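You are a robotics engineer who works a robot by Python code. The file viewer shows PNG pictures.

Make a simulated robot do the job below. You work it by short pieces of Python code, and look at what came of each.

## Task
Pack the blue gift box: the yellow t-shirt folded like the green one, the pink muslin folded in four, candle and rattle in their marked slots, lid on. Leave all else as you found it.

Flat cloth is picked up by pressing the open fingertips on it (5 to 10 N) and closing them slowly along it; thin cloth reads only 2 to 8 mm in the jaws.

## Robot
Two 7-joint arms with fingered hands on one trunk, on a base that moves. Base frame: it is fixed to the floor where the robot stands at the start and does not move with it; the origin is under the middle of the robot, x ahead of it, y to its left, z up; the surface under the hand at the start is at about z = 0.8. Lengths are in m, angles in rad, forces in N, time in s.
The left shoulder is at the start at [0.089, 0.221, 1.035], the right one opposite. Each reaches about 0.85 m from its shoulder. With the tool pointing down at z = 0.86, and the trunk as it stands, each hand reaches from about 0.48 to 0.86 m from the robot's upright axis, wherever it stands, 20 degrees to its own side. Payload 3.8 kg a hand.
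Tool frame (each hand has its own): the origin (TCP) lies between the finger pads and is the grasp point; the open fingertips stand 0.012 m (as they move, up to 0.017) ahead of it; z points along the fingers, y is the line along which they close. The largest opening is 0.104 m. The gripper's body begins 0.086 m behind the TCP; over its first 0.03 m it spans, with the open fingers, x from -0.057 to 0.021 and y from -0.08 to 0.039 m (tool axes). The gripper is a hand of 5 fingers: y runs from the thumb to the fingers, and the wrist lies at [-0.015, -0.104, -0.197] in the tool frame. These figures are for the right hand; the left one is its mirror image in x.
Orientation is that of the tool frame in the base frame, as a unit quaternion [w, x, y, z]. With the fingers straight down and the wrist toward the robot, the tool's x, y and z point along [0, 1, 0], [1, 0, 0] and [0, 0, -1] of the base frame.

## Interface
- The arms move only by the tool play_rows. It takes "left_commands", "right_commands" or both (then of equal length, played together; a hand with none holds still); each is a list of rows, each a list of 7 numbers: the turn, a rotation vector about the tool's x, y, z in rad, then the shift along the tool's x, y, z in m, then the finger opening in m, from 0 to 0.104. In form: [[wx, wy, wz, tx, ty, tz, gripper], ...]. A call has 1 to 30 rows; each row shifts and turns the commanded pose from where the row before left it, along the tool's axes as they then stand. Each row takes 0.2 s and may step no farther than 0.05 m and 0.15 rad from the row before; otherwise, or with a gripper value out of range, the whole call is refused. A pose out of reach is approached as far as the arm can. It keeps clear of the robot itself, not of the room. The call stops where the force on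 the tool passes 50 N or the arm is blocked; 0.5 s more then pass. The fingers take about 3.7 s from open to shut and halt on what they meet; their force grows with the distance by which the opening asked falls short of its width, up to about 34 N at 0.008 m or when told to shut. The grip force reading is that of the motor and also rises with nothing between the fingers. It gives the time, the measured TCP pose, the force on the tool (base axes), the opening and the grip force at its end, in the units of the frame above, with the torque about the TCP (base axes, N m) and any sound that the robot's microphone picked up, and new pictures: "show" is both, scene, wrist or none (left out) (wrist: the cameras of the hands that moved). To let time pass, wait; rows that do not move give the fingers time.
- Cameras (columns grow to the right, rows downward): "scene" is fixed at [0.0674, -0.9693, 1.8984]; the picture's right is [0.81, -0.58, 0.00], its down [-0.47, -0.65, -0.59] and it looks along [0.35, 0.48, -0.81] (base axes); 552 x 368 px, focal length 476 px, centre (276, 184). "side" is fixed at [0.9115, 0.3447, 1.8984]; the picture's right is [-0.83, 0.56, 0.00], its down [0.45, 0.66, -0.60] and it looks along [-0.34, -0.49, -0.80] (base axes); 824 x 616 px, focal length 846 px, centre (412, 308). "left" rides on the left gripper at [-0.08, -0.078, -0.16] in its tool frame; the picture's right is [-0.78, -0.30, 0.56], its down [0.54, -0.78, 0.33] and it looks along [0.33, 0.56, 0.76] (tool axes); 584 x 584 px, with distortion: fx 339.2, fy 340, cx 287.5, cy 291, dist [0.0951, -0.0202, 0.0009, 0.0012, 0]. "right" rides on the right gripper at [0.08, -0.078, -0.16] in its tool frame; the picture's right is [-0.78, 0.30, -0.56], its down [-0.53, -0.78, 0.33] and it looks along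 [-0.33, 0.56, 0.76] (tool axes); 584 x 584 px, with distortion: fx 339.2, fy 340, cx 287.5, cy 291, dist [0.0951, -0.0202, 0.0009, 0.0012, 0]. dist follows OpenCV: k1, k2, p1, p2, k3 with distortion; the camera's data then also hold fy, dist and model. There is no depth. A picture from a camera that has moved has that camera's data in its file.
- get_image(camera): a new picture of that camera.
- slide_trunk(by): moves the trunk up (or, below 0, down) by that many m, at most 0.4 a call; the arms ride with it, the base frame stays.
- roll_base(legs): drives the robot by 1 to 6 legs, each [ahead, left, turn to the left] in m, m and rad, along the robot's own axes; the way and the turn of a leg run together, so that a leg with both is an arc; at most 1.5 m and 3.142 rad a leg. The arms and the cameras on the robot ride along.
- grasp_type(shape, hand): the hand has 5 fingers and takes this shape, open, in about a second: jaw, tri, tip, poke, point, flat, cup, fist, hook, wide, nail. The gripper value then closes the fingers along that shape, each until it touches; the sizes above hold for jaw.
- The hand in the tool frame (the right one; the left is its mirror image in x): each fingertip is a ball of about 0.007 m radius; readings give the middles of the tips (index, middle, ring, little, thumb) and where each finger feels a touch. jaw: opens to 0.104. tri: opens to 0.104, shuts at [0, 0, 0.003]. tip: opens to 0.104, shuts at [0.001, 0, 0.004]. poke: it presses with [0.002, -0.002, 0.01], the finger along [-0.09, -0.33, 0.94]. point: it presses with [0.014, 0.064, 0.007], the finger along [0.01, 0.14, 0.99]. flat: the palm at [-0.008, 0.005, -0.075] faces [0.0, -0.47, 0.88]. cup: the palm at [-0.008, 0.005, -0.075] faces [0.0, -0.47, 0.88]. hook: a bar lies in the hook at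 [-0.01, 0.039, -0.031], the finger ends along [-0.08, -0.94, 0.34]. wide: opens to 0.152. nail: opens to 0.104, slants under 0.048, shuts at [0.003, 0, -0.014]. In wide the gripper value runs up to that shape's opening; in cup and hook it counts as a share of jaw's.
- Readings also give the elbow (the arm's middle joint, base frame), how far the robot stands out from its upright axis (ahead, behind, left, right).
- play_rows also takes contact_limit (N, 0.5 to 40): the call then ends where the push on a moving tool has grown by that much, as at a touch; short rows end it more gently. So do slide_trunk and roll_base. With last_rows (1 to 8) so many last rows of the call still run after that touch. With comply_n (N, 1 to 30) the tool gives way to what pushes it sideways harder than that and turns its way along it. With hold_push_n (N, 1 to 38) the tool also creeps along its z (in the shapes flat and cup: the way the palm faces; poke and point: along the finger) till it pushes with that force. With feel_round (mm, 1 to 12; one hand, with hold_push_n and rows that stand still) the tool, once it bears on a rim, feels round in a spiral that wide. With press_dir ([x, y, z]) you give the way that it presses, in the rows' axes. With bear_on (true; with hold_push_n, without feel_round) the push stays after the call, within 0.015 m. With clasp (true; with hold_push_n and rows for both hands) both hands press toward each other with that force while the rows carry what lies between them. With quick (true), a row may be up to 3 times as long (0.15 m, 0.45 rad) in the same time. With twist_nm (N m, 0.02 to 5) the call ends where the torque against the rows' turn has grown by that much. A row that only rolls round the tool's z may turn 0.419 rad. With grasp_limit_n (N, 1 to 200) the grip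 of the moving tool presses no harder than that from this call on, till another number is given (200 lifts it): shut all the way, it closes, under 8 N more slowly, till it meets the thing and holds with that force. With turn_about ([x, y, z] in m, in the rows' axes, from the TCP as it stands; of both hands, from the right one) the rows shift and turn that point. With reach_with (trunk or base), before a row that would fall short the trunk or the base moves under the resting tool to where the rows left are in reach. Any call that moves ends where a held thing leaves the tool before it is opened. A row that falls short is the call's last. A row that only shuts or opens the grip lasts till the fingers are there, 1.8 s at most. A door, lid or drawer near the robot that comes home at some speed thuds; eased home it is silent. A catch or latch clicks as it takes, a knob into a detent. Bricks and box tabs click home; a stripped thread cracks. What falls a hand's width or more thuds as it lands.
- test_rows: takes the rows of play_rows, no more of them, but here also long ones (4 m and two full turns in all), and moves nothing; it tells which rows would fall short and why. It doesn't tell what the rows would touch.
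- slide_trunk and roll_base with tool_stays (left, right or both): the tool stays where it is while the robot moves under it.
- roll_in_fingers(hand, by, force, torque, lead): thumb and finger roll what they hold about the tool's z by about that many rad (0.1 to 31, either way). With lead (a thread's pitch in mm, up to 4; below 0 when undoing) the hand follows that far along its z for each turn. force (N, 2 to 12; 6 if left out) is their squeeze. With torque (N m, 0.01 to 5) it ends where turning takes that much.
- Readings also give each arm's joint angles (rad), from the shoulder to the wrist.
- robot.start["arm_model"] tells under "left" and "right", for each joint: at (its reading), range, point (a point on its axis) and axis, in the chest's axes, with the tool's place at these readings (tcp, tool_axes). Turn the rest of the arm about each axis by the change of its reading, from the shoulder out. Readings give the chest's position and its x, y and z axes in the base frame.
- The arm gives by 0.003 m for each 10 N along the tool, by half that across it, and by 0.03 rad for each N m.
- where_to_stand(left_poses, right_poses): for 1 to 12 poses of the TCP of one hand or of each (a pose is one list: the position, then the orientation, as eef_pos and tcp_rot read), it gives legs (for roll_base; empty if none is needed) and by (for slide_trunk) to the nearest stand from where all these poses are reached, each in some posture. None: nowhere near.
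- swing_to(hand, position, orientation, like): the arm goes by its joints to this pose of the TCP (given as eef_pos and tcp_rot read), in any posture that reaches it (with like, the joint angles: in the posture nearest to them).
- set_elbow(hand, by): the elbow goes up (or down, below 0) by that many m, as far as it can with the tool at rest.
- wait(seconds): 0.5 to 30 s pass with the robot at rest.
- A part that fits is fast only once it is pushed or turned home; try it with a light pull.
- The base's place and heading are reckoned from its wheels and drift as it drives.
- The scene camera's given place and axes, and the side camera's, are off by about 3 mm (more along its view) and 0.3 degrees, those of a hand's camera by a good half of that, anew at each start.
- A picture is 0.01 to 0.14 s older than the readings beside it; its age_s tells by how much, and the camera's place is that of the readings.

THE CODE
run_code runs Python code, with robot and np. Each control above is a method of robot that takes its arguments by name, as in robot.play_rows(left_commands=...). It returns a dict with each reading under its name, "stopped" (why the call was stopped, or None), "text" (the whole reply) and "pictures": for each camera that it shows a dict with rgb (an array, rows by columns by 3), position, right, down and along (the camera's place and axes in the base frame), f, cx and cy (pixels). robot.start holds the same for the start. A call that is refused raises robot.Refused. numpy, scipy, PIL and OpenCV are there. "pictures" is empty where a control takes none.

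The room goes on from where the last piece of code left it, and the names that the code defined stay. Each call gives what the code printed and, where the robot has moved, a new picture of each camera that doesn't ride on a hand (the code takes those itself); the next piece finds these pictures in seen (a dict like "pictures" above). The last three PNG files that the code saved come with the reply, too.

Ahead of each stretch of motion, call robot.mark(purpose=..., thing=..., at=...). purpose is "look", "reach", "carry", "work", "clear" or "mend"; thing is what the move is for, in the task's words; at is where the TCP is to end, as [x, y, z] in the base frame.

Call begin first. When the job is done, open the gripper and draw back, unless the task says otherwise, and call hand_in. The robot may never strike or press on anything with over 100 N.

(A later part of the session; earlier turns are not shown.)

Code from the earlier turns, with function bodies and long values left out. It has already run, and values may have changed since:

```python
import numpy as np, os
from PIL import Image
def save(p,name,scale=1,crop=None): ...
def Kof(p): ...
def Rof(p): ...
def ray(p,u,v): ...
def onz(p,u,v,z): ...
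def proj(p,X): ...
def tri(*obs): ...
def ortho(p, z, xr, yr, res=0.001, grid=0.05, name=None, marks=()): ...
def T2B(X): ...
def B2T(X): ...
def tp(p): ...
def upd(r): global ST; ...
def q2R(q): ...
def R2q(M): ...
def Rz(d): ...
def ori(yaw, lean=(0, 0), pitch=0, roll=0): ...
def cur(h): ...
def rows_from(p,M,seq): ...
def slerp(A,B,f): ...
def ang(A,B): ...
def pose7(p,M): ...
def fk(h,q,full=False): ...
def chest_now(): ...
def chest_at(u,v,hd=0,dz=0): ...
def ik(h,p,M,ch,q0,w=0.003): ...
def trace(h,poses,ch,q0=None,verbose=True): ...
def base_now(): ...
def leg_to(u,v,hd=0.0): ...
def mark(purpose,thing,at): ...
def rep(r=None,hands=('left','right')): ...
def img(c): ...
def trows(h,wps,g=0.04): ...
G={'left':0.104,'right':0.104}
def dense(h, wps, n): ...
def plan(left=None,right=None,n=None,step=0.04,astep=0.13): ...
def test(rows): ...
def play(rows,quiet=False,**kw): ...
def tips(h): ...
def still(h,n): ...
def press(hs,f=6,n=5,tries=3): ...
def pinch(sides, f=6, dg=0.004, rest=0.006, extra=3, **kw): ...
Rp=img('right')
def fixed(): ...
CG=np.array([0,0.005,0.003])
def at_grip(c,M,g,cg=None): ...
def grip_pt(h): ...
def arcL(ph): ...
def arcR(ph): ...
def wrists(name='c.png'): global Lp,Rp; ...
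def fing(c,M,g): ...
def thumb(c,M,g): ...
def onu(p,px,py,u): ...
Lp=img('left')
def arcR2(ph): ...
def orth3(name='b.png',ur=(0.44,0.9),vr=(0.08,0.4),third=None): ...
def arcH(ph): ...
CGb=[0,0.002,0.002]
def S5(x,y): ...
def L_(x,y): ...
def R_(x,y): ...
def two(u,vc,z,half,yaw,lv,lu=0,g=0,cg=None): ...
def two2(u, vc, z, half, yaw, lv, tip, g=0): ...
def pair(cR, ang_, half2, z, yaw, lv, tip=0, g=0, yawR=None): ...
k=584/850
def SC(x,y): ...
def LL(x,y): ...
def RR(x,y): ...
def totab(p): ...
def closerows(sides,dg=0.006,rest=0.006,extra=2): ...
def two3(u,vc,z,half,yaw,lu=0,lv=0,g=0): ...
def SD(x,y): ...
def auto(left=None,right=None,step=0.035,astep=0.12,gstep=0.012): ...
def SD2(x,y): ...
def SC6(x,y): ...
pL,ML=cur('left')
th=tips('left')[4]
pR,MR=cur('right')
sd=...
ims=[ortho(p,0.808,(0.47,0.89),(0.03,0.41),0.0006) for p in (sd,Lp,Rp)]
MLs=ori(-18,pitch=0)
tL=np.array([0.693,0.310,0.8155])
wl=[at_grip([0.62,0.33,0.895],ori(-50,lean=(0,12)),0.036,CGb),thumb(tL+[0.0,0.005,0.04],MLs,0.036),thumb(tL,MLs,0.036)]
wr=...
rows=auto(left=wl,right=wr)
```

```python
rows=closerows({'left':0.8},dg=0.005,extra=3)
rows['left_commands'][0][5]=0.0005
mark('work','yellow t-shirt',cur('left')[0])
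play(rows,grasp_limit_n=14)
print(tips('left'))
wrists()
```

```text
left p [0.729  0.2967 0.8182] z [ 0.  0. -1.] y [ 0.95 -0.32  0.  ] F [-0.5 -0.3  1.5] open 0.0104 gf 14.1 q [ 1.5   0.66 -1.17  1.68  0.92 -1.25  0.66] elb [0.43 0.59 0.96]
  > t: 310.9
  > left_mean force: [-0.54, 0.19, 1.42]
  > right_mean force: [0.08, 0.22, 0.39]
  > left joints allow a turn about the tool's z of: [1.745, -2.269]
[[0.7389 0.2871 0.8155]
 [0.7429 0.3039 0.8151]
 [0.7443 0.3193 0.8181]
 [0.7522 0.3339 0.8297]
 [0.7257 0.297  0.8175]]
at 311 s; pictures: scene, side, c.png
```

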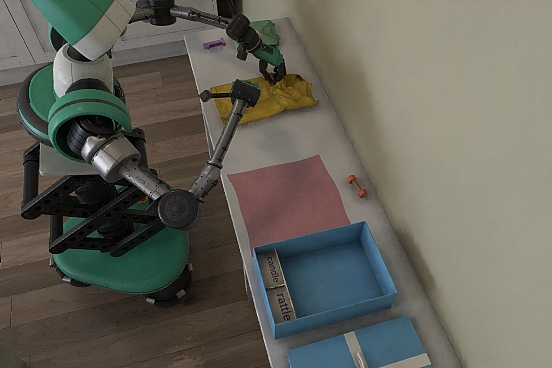

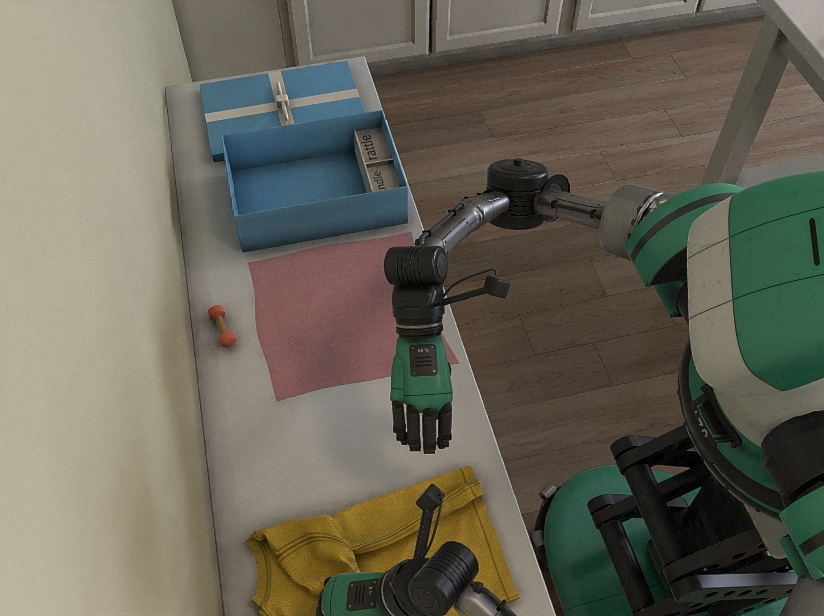

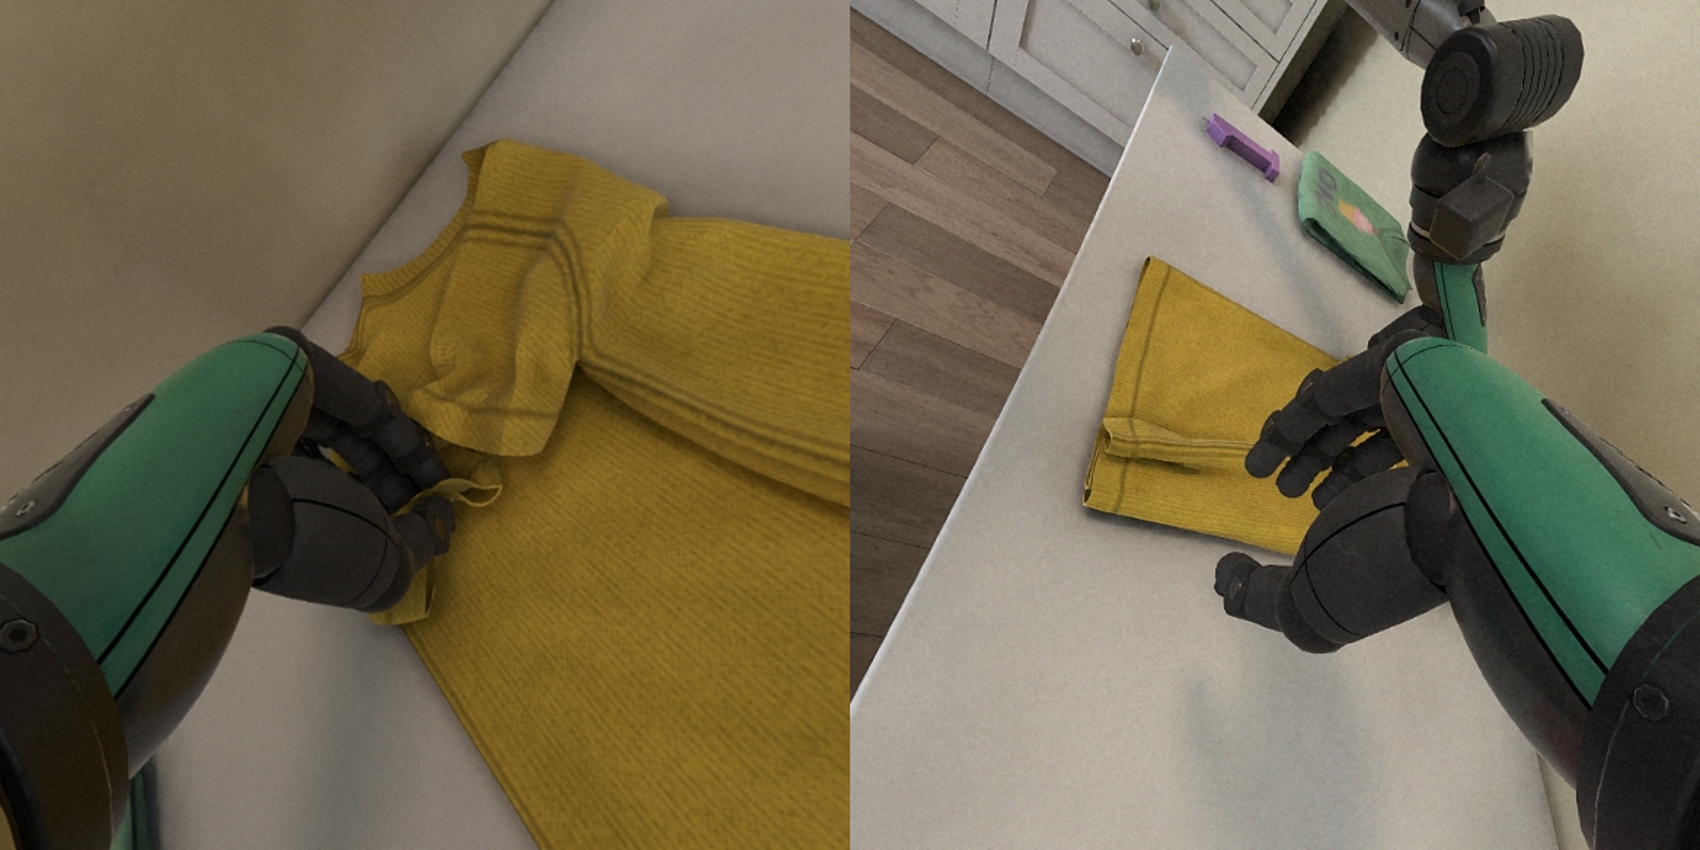

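```python
hc=onz(Rp,(1147-850)*k,257*k,0.801); print(hc,onz(Rp,(1260-850)*k,315*k,0.801))
MRh=ori(85,lean=(-3,0))
t0=np.array([hc[0]+0.022,hc[1]-0.028,0.8085])
wl=[at_grip([0.738,0.325,0.84],ori(-8,lean=(3,6)),0,CGb),at_grip([0.748,0.358,0.858],ori(5,lean=(10,14)),0,CGb),at_grip([0.75,0.36,0.86],ori(5,lean=(12,14)),0,CGb)]
wr=[at_grip([0.555,0.20,0.875],ori(83,lean=(-3,-5)),0.028,CGb),thumb(t0+[0,-0.004,0.03],MRh,0.026),thumb(t0,MRh,0.026)]
rows=auto(left=wl,right=wr,step=0.03)
if test(rows):
    mark('reach','yellow t-shirt',wr[-1][0])
    play(rows); print(tips('right'))
    wrists(); sc,sd=fixed(); save(sc,'b.png',6,(170,30,350,170))
```

```text
[0.5243 0.3292 0.801 ] [0.6224 0.3341 0.801 ]
rows 9 | every row is in reach
left p [0.7482 0.3602 0.8621] z [-0.21 -0.25 -0.95] y [ 0.97  0.06 -0.23] F [-0.3 -0.  -0.8] open 0.0101 gf 14.3 q [ 1.56  0.68 -1.04  1.47  1.15 -1.44  0.85] elb [0.43 0.6  0.98]
right p [0.5484 0.3226 0.8124] z [ 0.05  0.   -1.  ] y [0.09 1.   0.01] F [0.  0.2 0.4] open 0.0255 gf 0.1 q [ 1.39  0.35 -1.17  1.83  1.25 -1.24 -0.18] elb [ 0.44 -0.08  0.92]
  > t: 314.5
  > left joints allow a turn about the tool's z of: [1.571, -1.571]
  > right joints allow a turn about the tool's z of: [2.967, -2.793]
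[[0.544  0.3432 0.8082]
 [0.561  0.3422 0.8088]
 [0.5777 0.3414 0.8143]
 [0.5908 0.3419 0.8271]
 [0.547  0.3012 0.8091]]
at 314 s; pictures: scene, side, c.png, b.png
```

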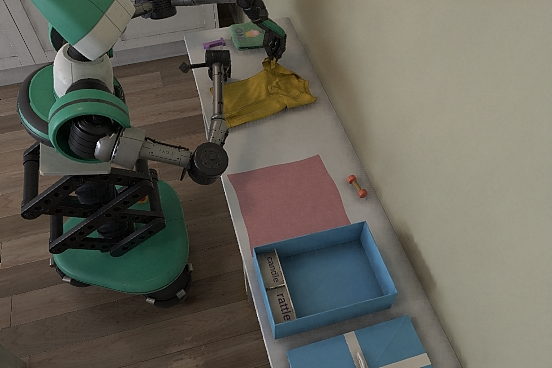

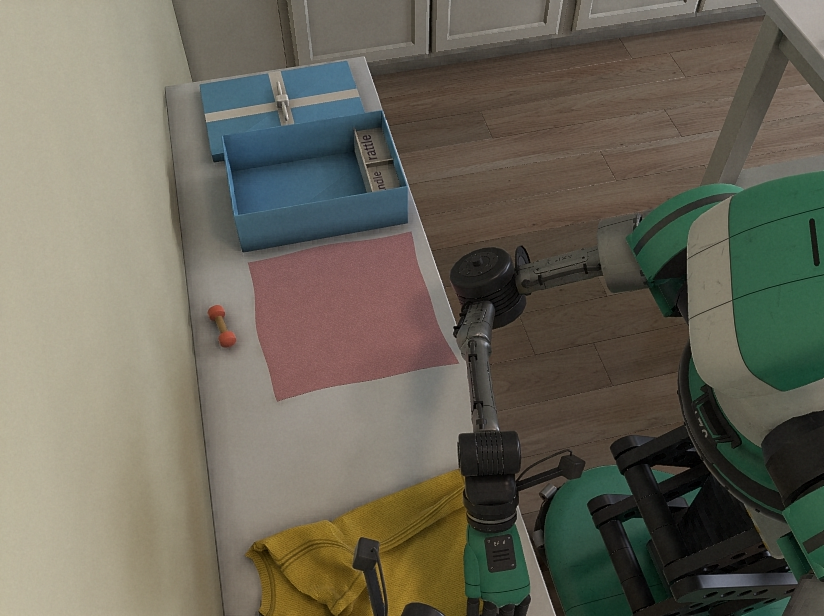

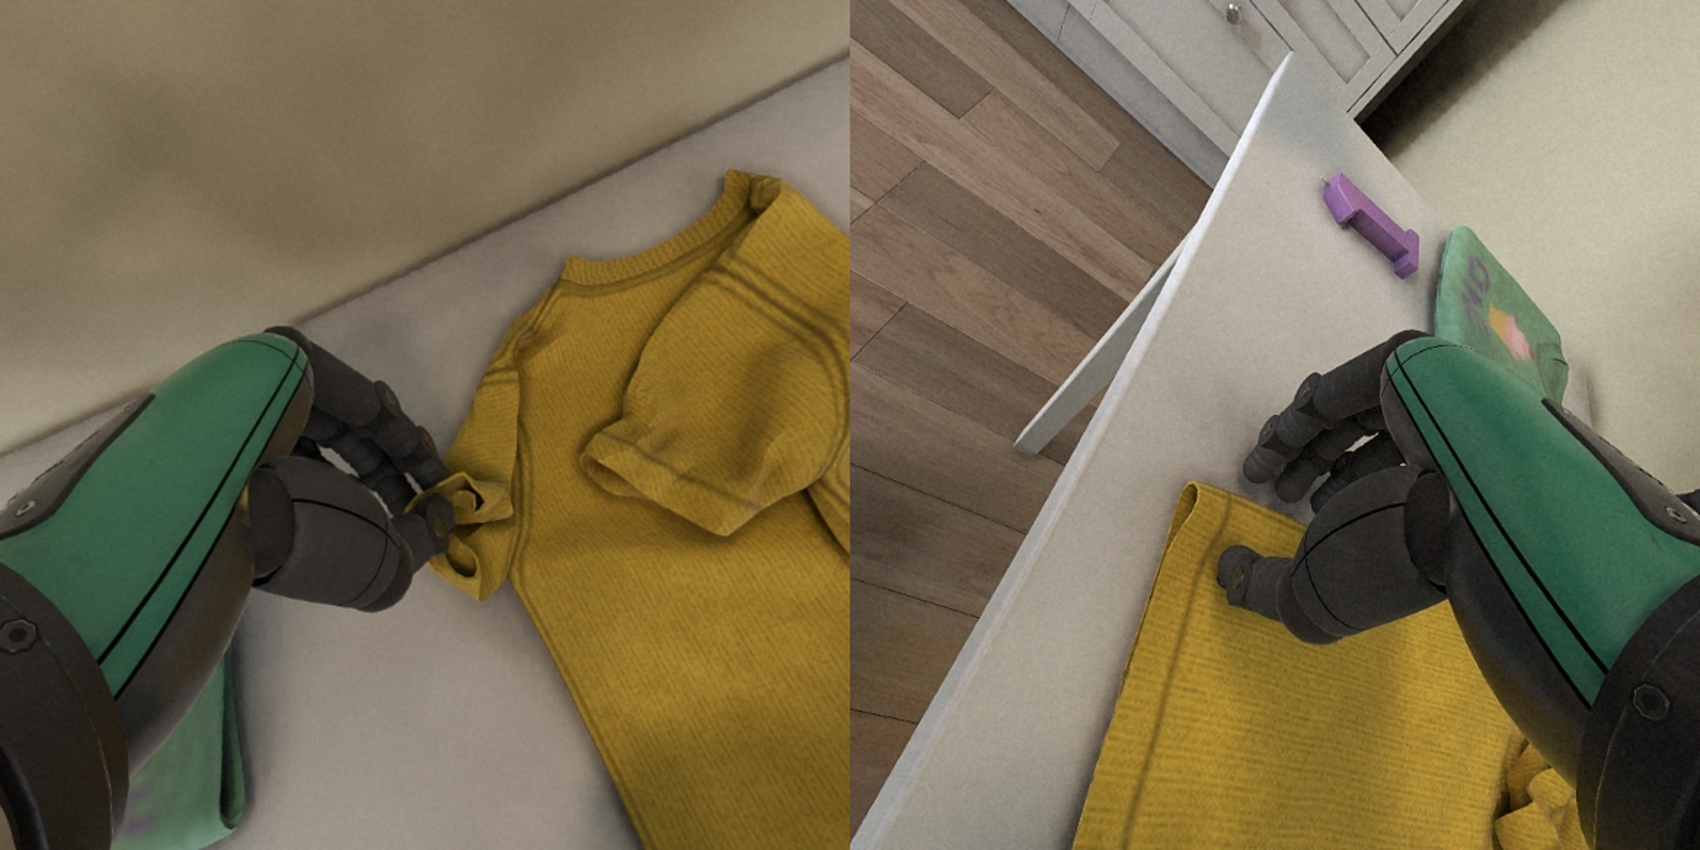

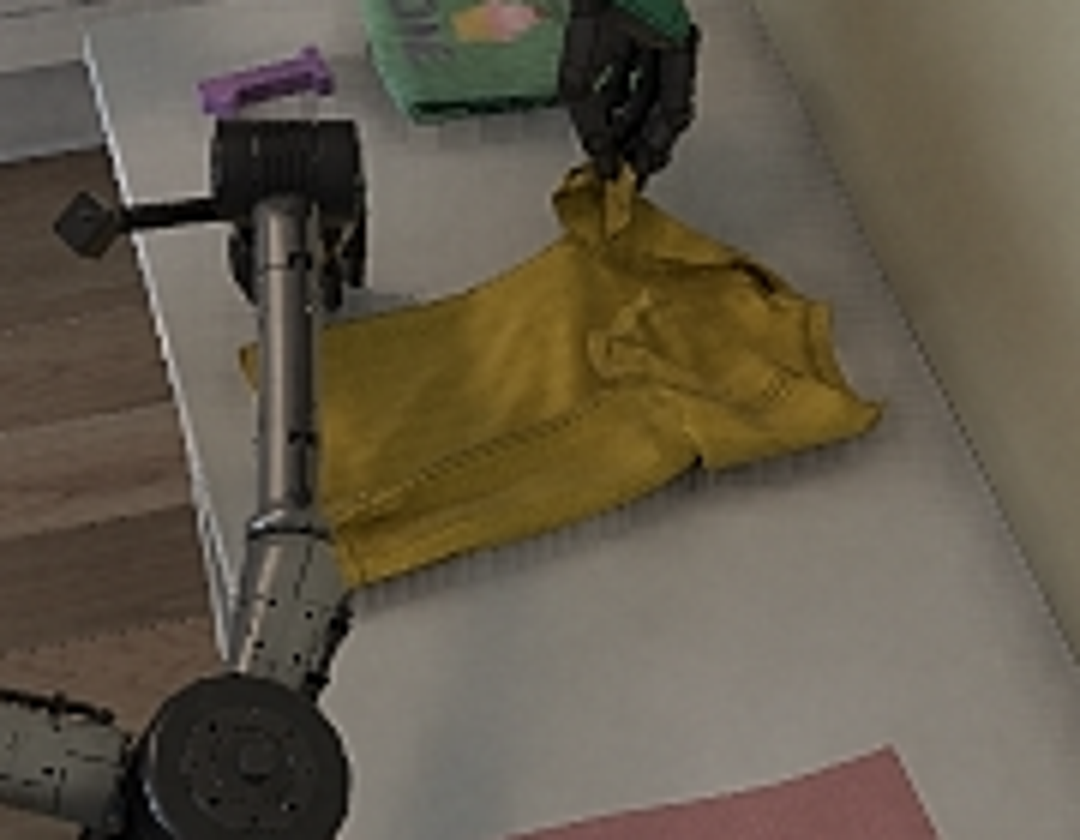

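```python
mark('work','yellow t-shirt',cur('right')[0])
press(['right'],f=5,n=3)
pinch({'right':-1.2},f=5,grasp_limit_n=16)
print(tips('right'))
wrists(); sc,sd=fixed()
ims=[ortho(p,0.808,(0.47,0.89),(0.08,0.41),0.0006) for p in (sd,sc,Lp)]
Image.fromarray(np.hstack(ims)).save('a.png')
```

```text
right p [0.5487 0.3227 0.8105] z [ 0.06  0.   -1.  ] y [0.09 1.   0.01] F [-0.6 -0.1  4.7] open 0.0255 gf 0.1 q [ 1.39  0.35 -1.17  1.83  1.25 -1.23 -0.19] elb [ 0.44 -0.08  0.92]
right p [0.5478 0.3115 0.8084] z [ 0.06  0.01 -1.  ] y [0.09 1.   0.01] F [1.4 1.3 5.8] open 0.0072 gf 16.3 q [ 1.38  0.38 -1.16  1.86  1.26 -1.23 -0.2 ] elb [ 0.43 -0.09  0.92]
  > t: 317.7
  > left_mean force: [-0.22, 0.11, -0.8]
  > right_mean force: [1.11, 0.77, 5.97]
  > right_touch: [[0.0099, 0.0108, 0.012], -, -, -, -]
  > right joints allow a turn about the tool's z of: [2.967, -2.793]
[[0.5426 0.3229 0.8039]
 [0.56   0.3196 0.807 ]
 [0.5763 0.3151 0.8098]
 [0.591  0.316  0.8231]
 [0.5469 0.3095 0.8086]]
at 318 s; pictures: scene, side, c.png, a.png
```

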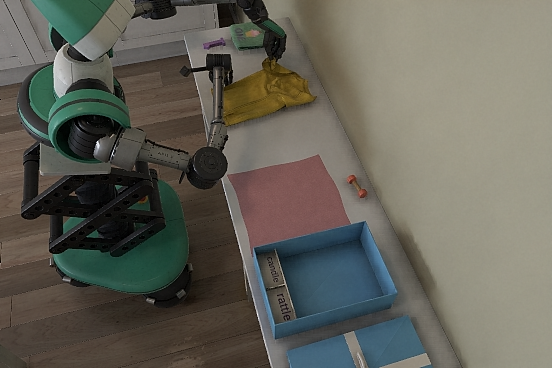

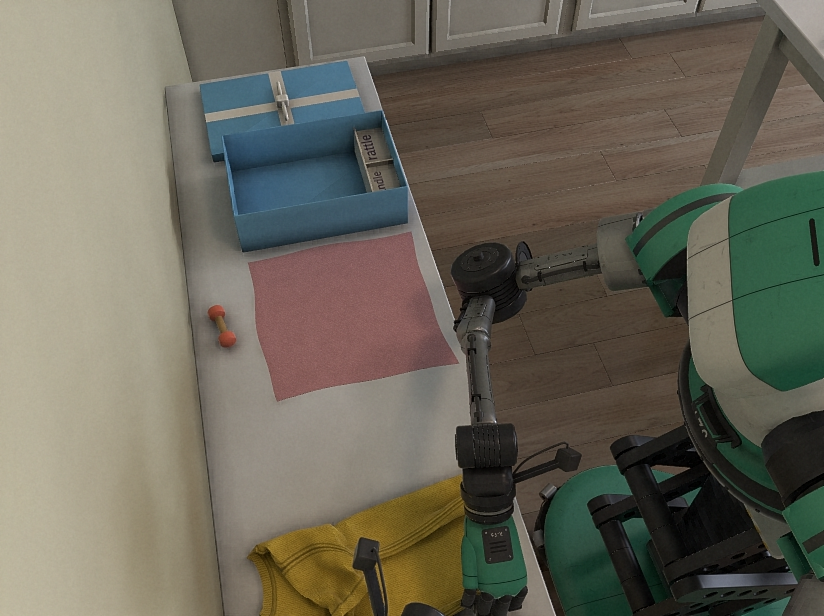

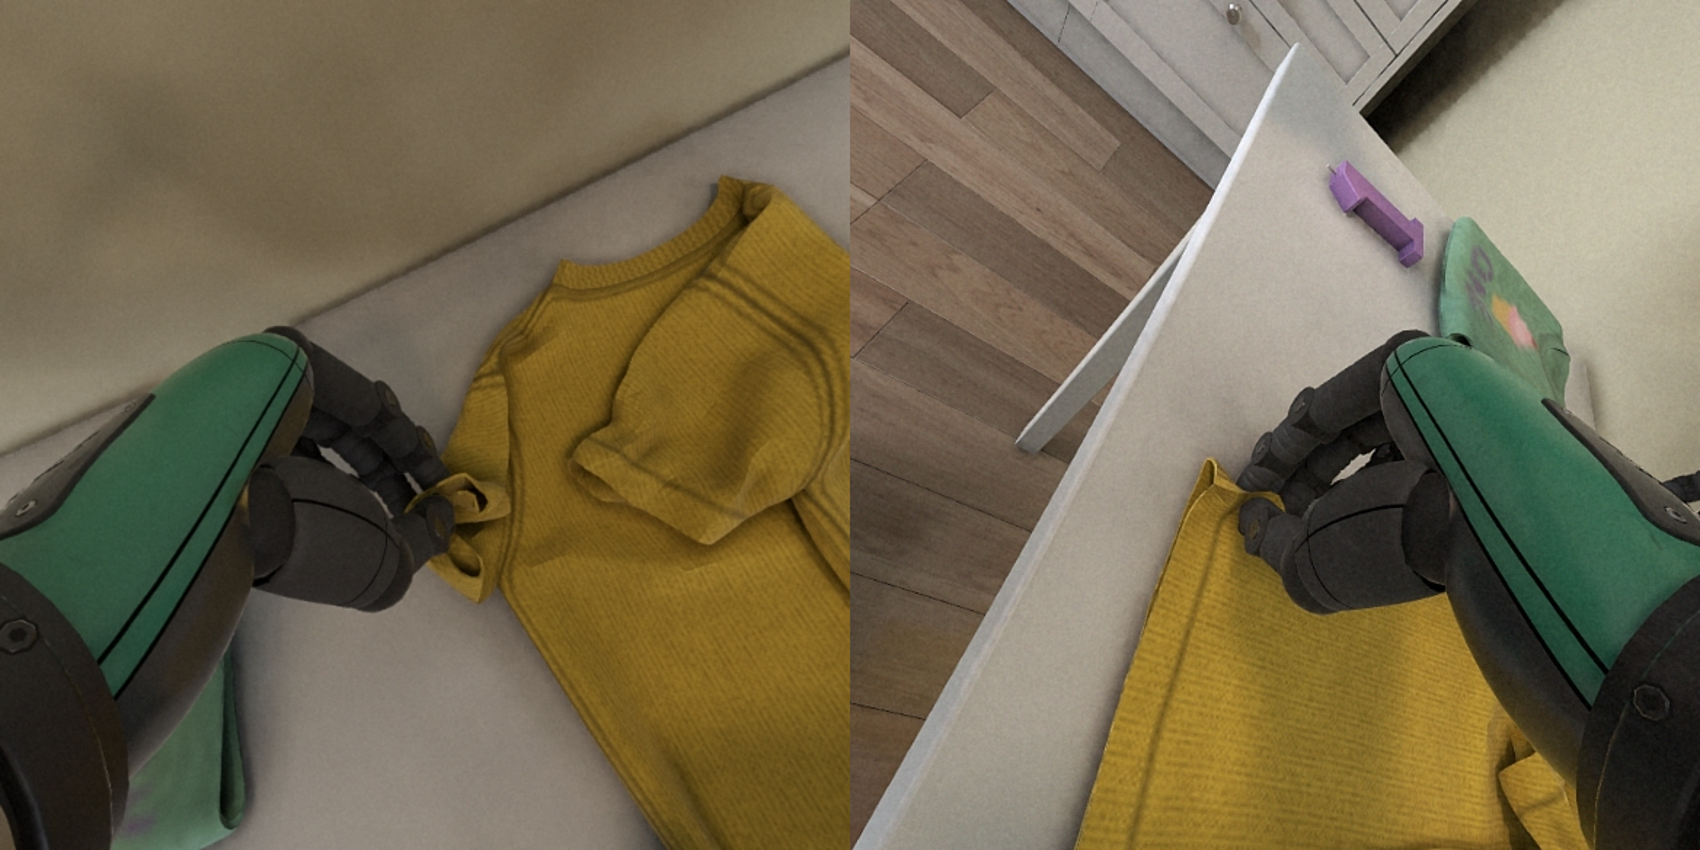

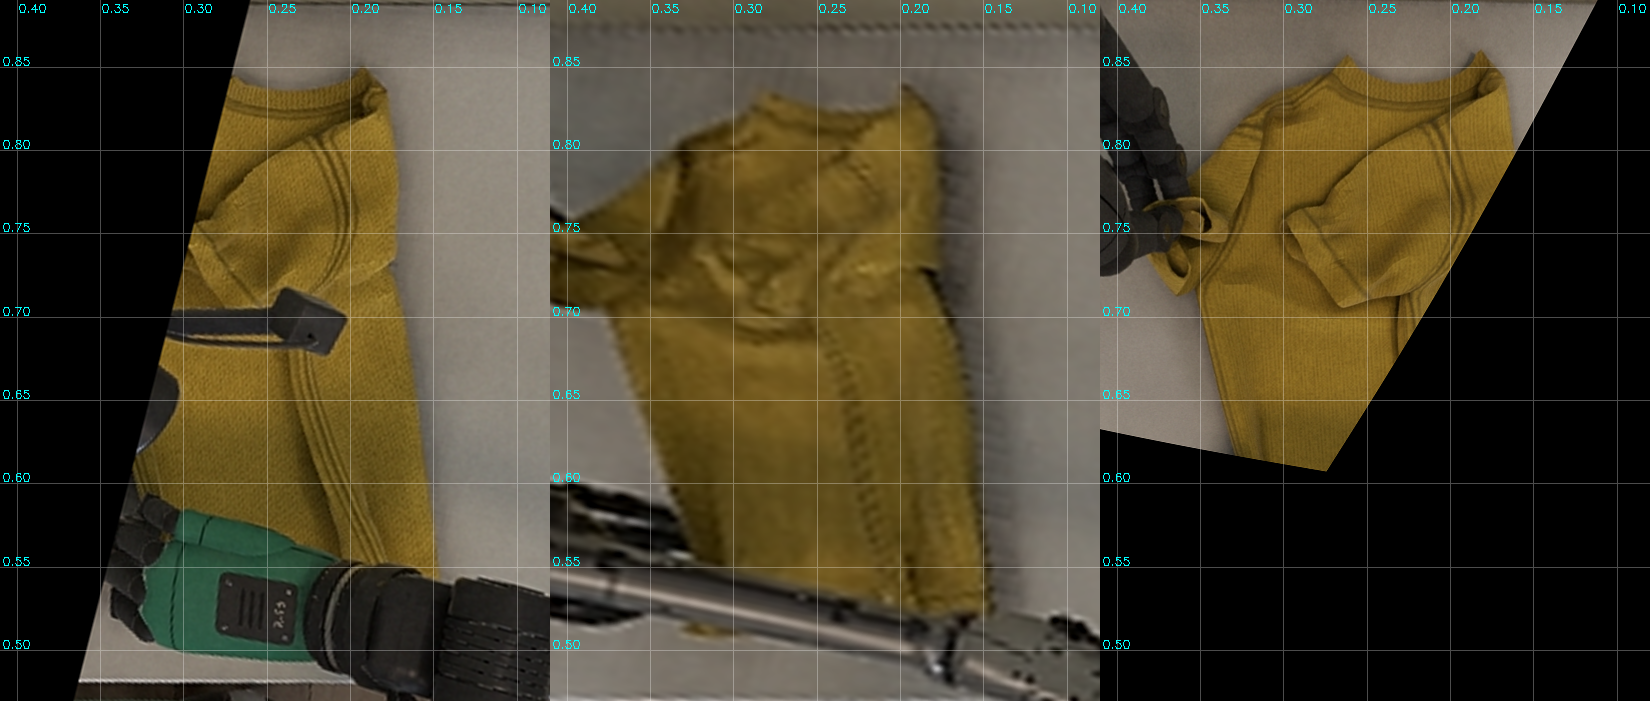

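```python
WR=[at_grip([0.547,0.296,0.838],ori(88,lean=(0,-12)),0,CGb),at_grip([0.547,0.270,0.839],ori(88,lean=(0,-25)),0,CGb),at_grip([0.547,0.246,0.825],ori(88,lean=(0,-38)),0,CGb)]
WL=[at_grip([0.748,0.325,0.90],ori(12,lean=(5,12)),0,CGb),at_grip([0.746,0.26,0.898],ori(18,lean=(0,8)),0,CGb),at_grip([0.744,0.208,0.848],ori(20,lean=(-3,5)),0,CGb)]
rows=auto(left=WL,right=WR,step=0.022)
if test(rows):
    mark('work','yellow t-shirt',WL[-1][0])
    play(rows)
    wrists(); sc,sd=fixed()
    ims=[ortho(p,0.808,(0.47,0.89),(0.08,0.41),0.0006) for p in (sd,sc,Lp)]
    Image.fromarray(np.hstack(ims)).save('a.png')
```

```text
rows 9 | every row is in reach
left p [0.7425 0.2081 0.8493] z [ 0.05 -0.08 -1.  ] y [0.94 0.35 0.02] F [-0.1 -0.  -0.3] open 0.0075 gf 13.7 q [ 1.66  0.28 -1.3   1.46  0.7  -1.61  1.46] elb [0.47 0.49 0.99]
right p [0.5473 0.2431 0.8237] z [ 0.    0.61 -0.79] y [0.04 0.79 0.61] F [0.5 1.  0.4] open 0.0032 gf 15.7 q [ 0.85  0.7  -0.74  1.94  1.88 -0.9  -0.94] elb [ 0.32 -0.18  0.85]
  > t: 320.1
  > left joints allow a turn about the tool's z of: [2.269, -1.222]
  > right joints allow a turn about the tool's z of: [3.142, -1.396]
at 320 s; pictures: scene, side, c.png, a.png
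```

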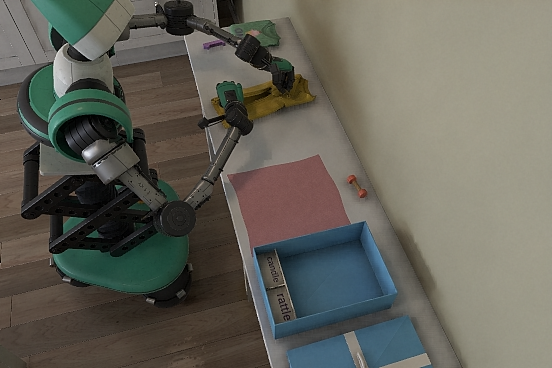

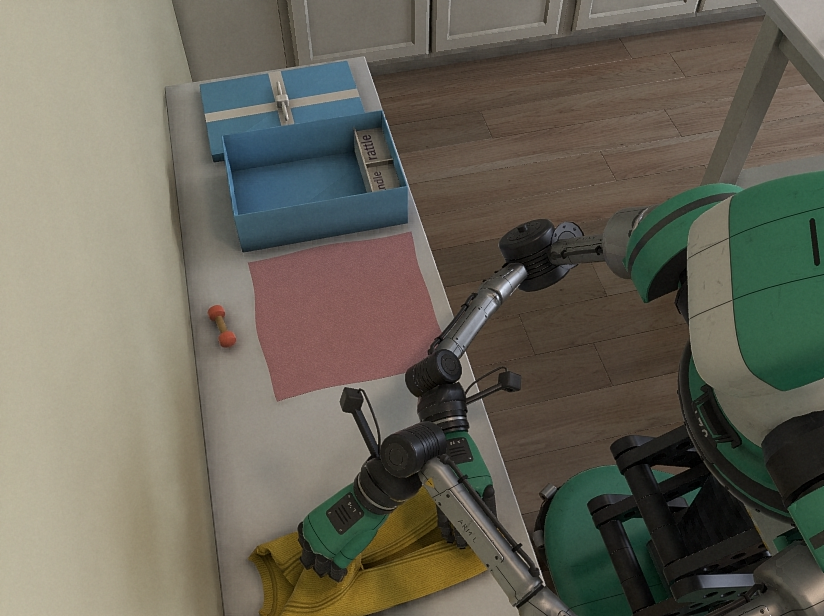

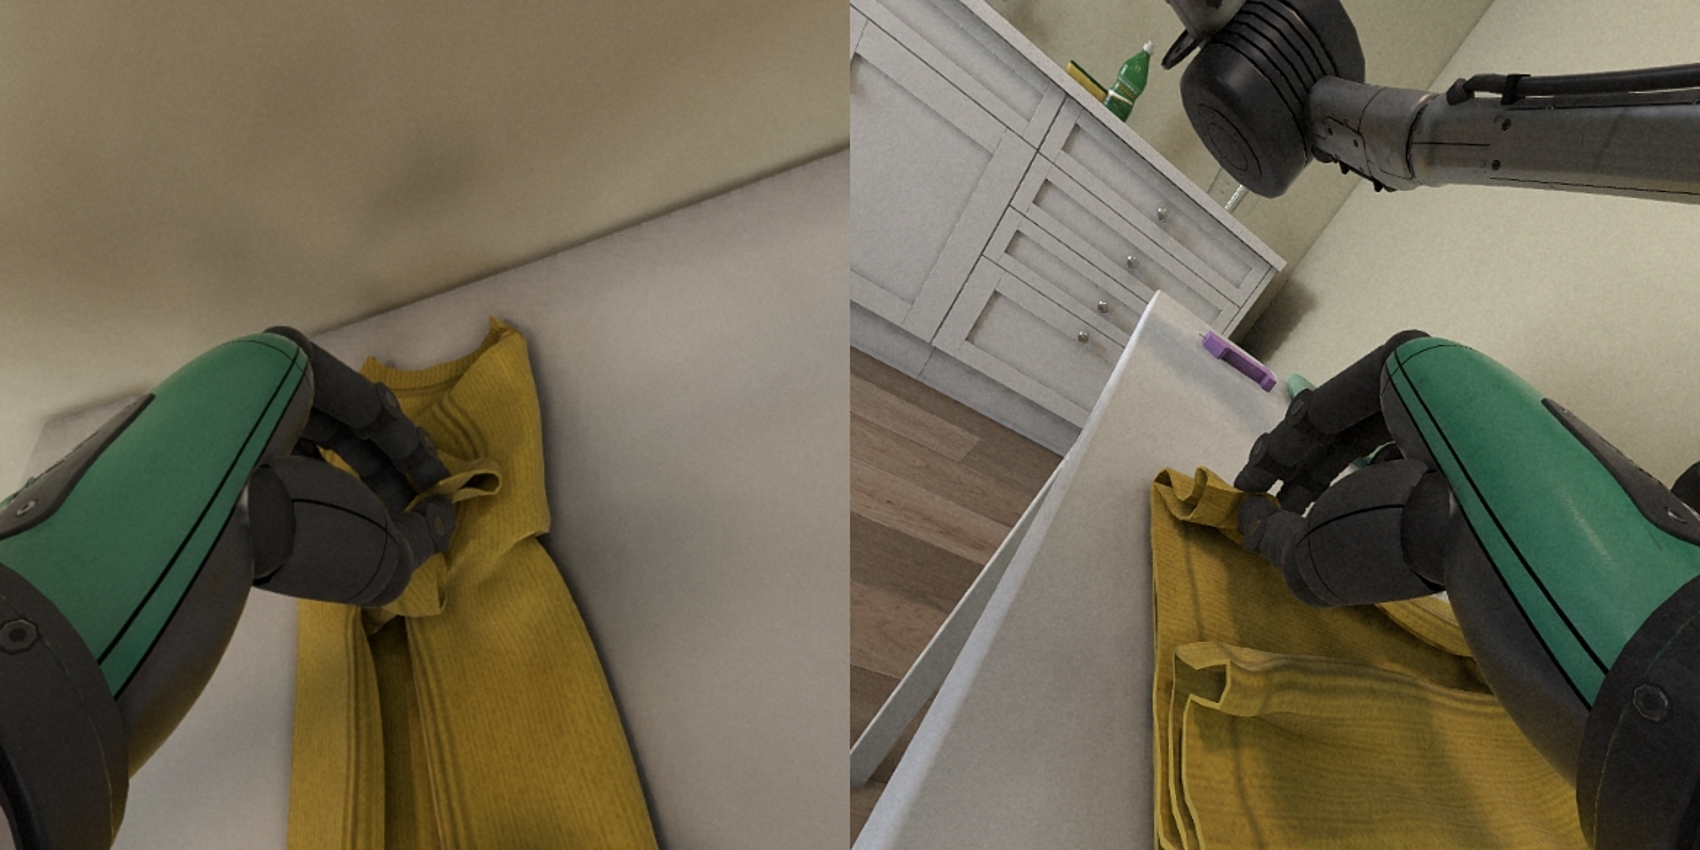

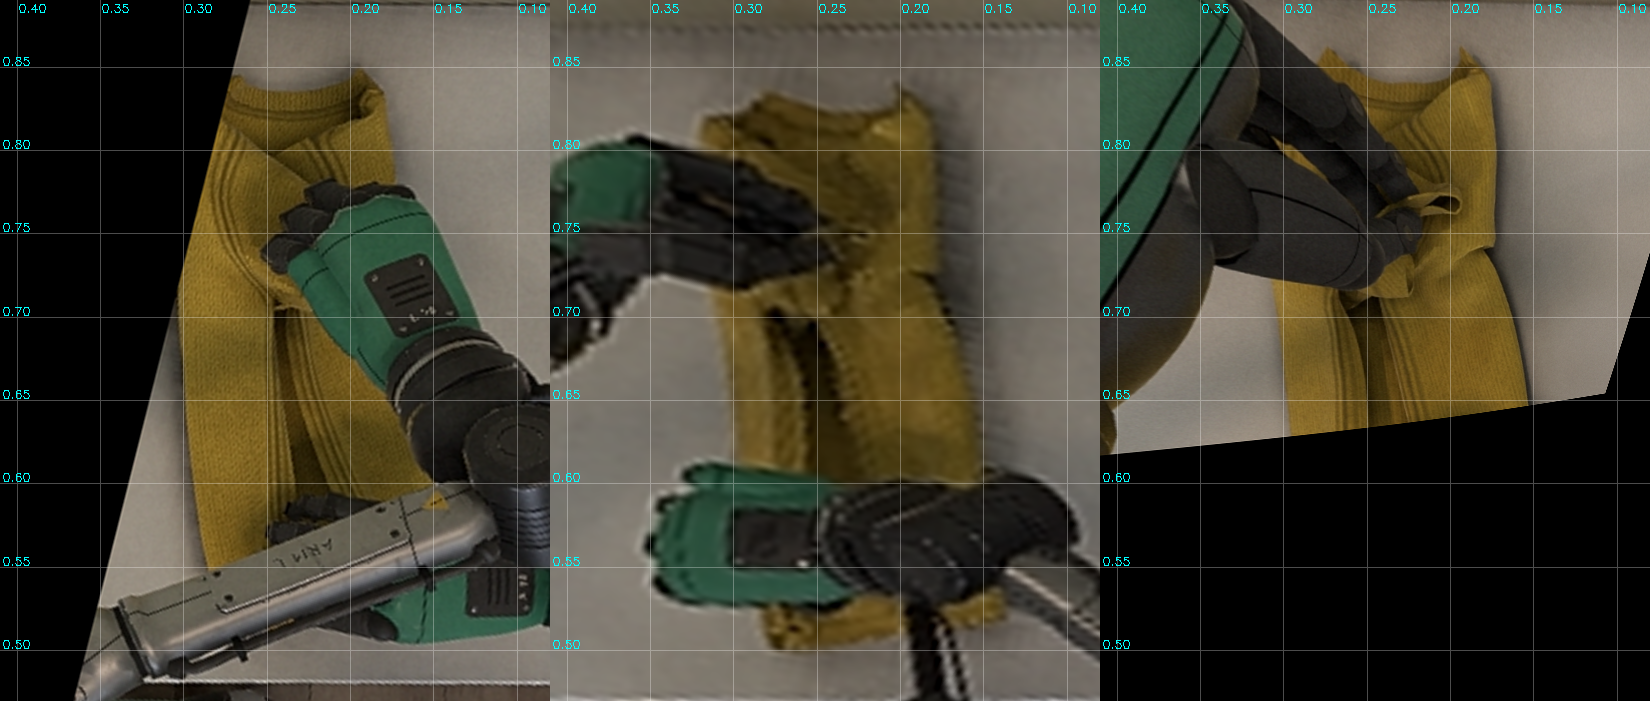

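```python
sc,sd=fixed()
save(sd,'a.png',2.5,(170,330,530,616))
save(sc,'b.png',6,(170,30,350,170))
wrists()
for h in ('left','right'):
    p,M=cur(h); print(h,p.round(4)); print(np.round(tips(h),4))
print(G, base_now())
import inspect
```

```text
left [0.7425 0.2081 0.8493]
[[0.756  0.2075 0.8462]
 [0.7484 0.2221 0.8451]
 [0.7387 0.2358 0.8468]
 [0.7358 0.2521 0.8573]
 [0.7417 0.206  0.8497]]
right [0.5473 0.2431 0.8237]
[[0.5402 0.2547 0.8276]
 [0.5582 0.2511 0.8263]
 [0.5754 0.2456 0.8261]
 [0.5893 0.2383 0.8355]
 [0.5458 0.242  0.8226]]
{'left': 0.0, 'right': 0.0} (np.float64(0.0958798626531132), np.float64(0.22015899240689701), np.float64(-0.013188820349139707))
at 320 s; pictures: a.png, b.png, c.png
```

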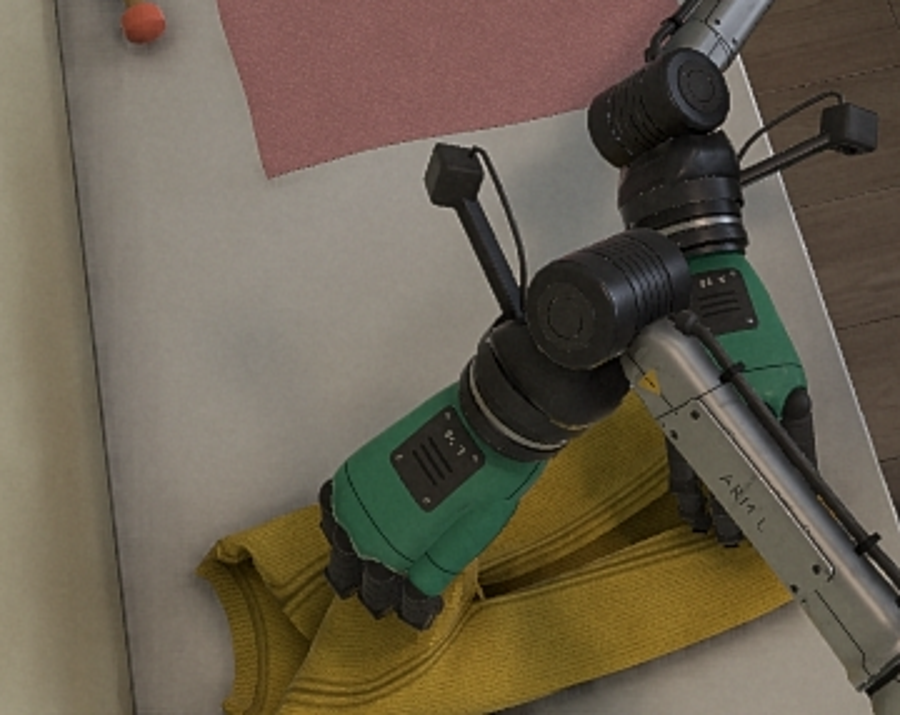

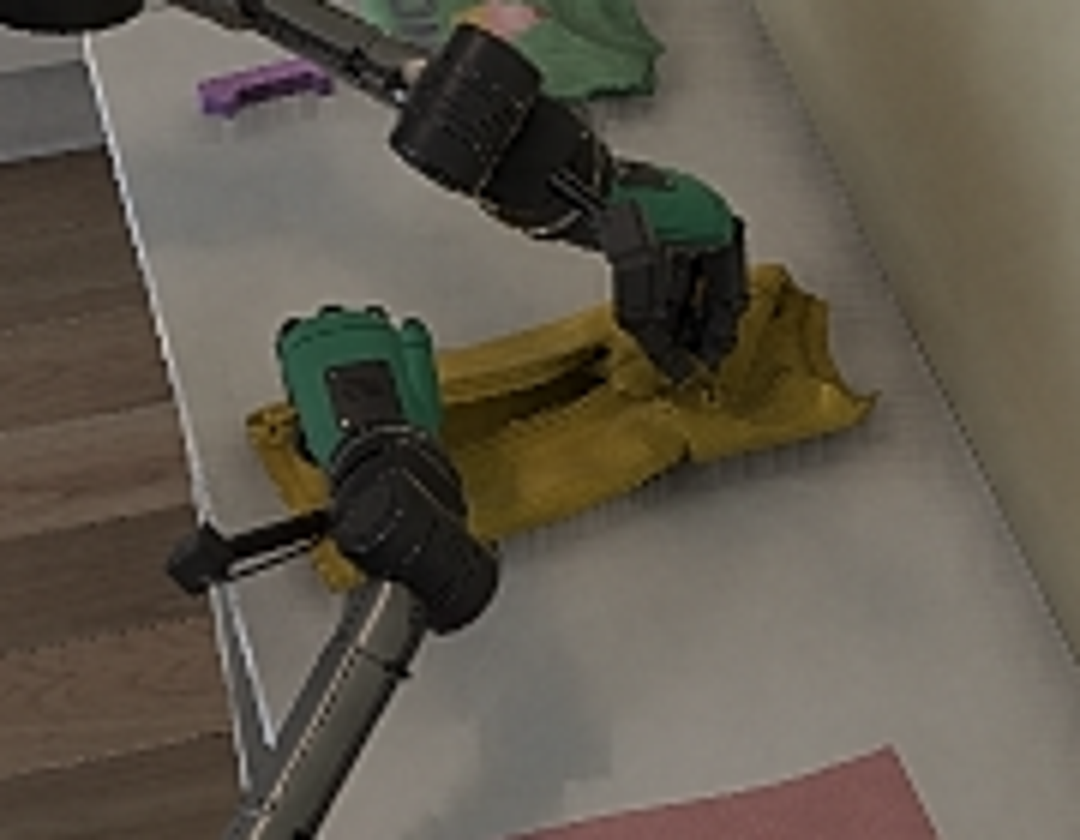

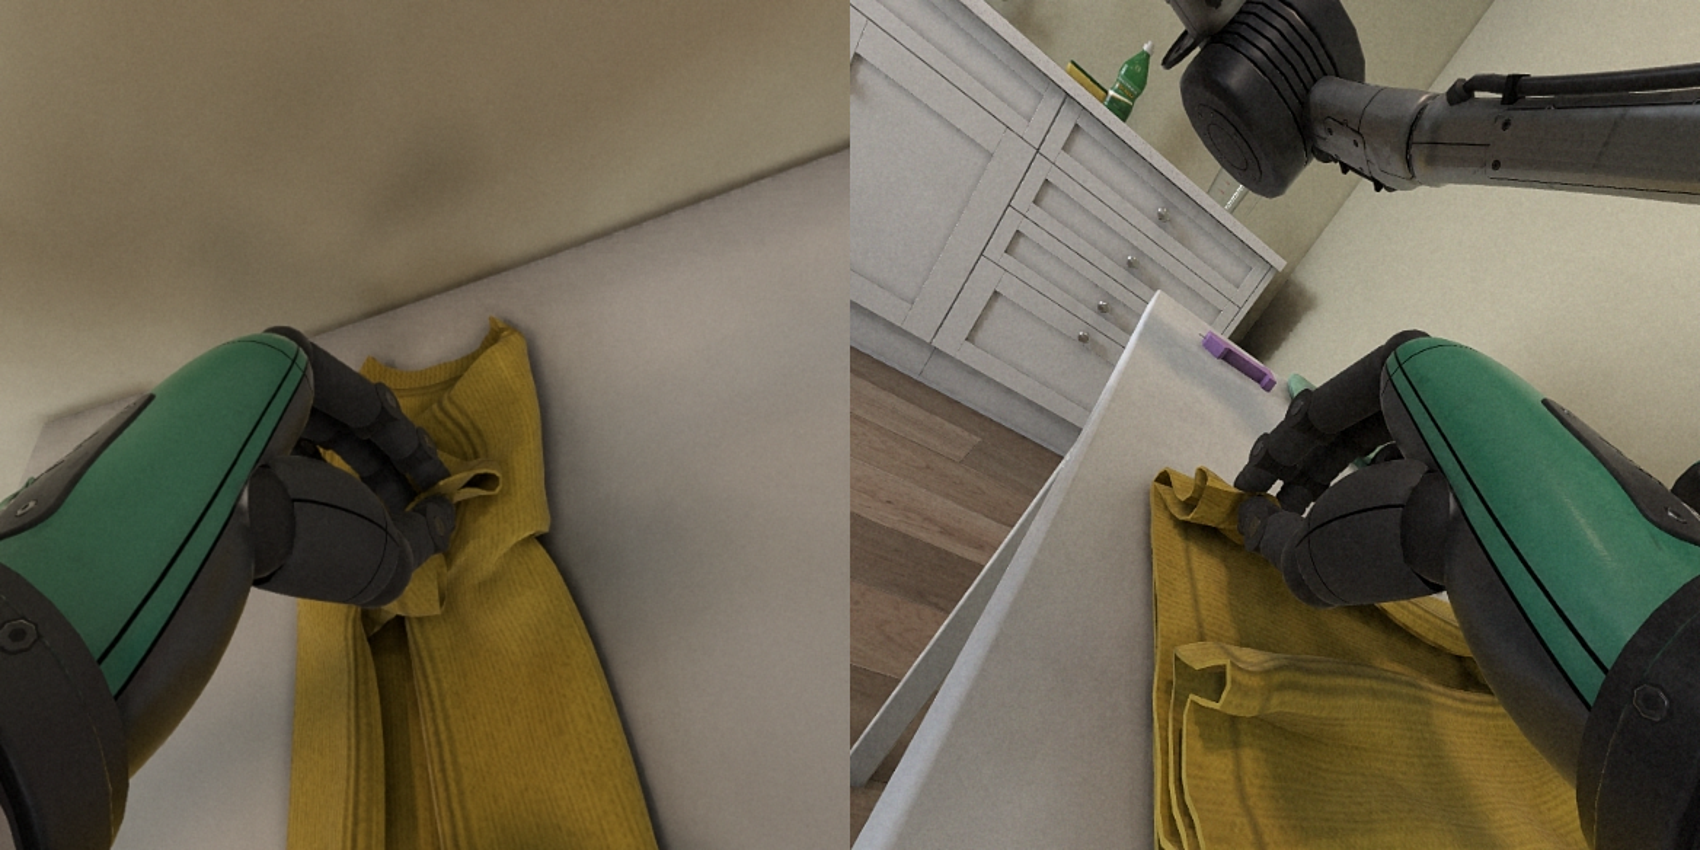

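```python
save(Rp,'a.png',4,(170,280,400,584))
save(Lp,'b.png',3,(170,200,480,584))
for nm,(x,y) in dict(leftcorner=(1153,485),top1=(1165,470),lip=(1200,470),thumbarea=(1235,515),rlip=(1175,650),rlip2=(1228,665),hem=(1155,845)).items():
    print(nm,[onz(Rp,RR(x,y),z).round(3) if False else None for z in (0.8,)])
print(CG,CGb)
```

```text
leftcorner [None]
top1 [None]
lip [None]
thumbarea [None]
rlip [None]
rlip2 [None]
hem [None]
[0.    0.005 0.003] [0, 0.002, 0.002]
at 320 s; pictures: a.png, b.png
```

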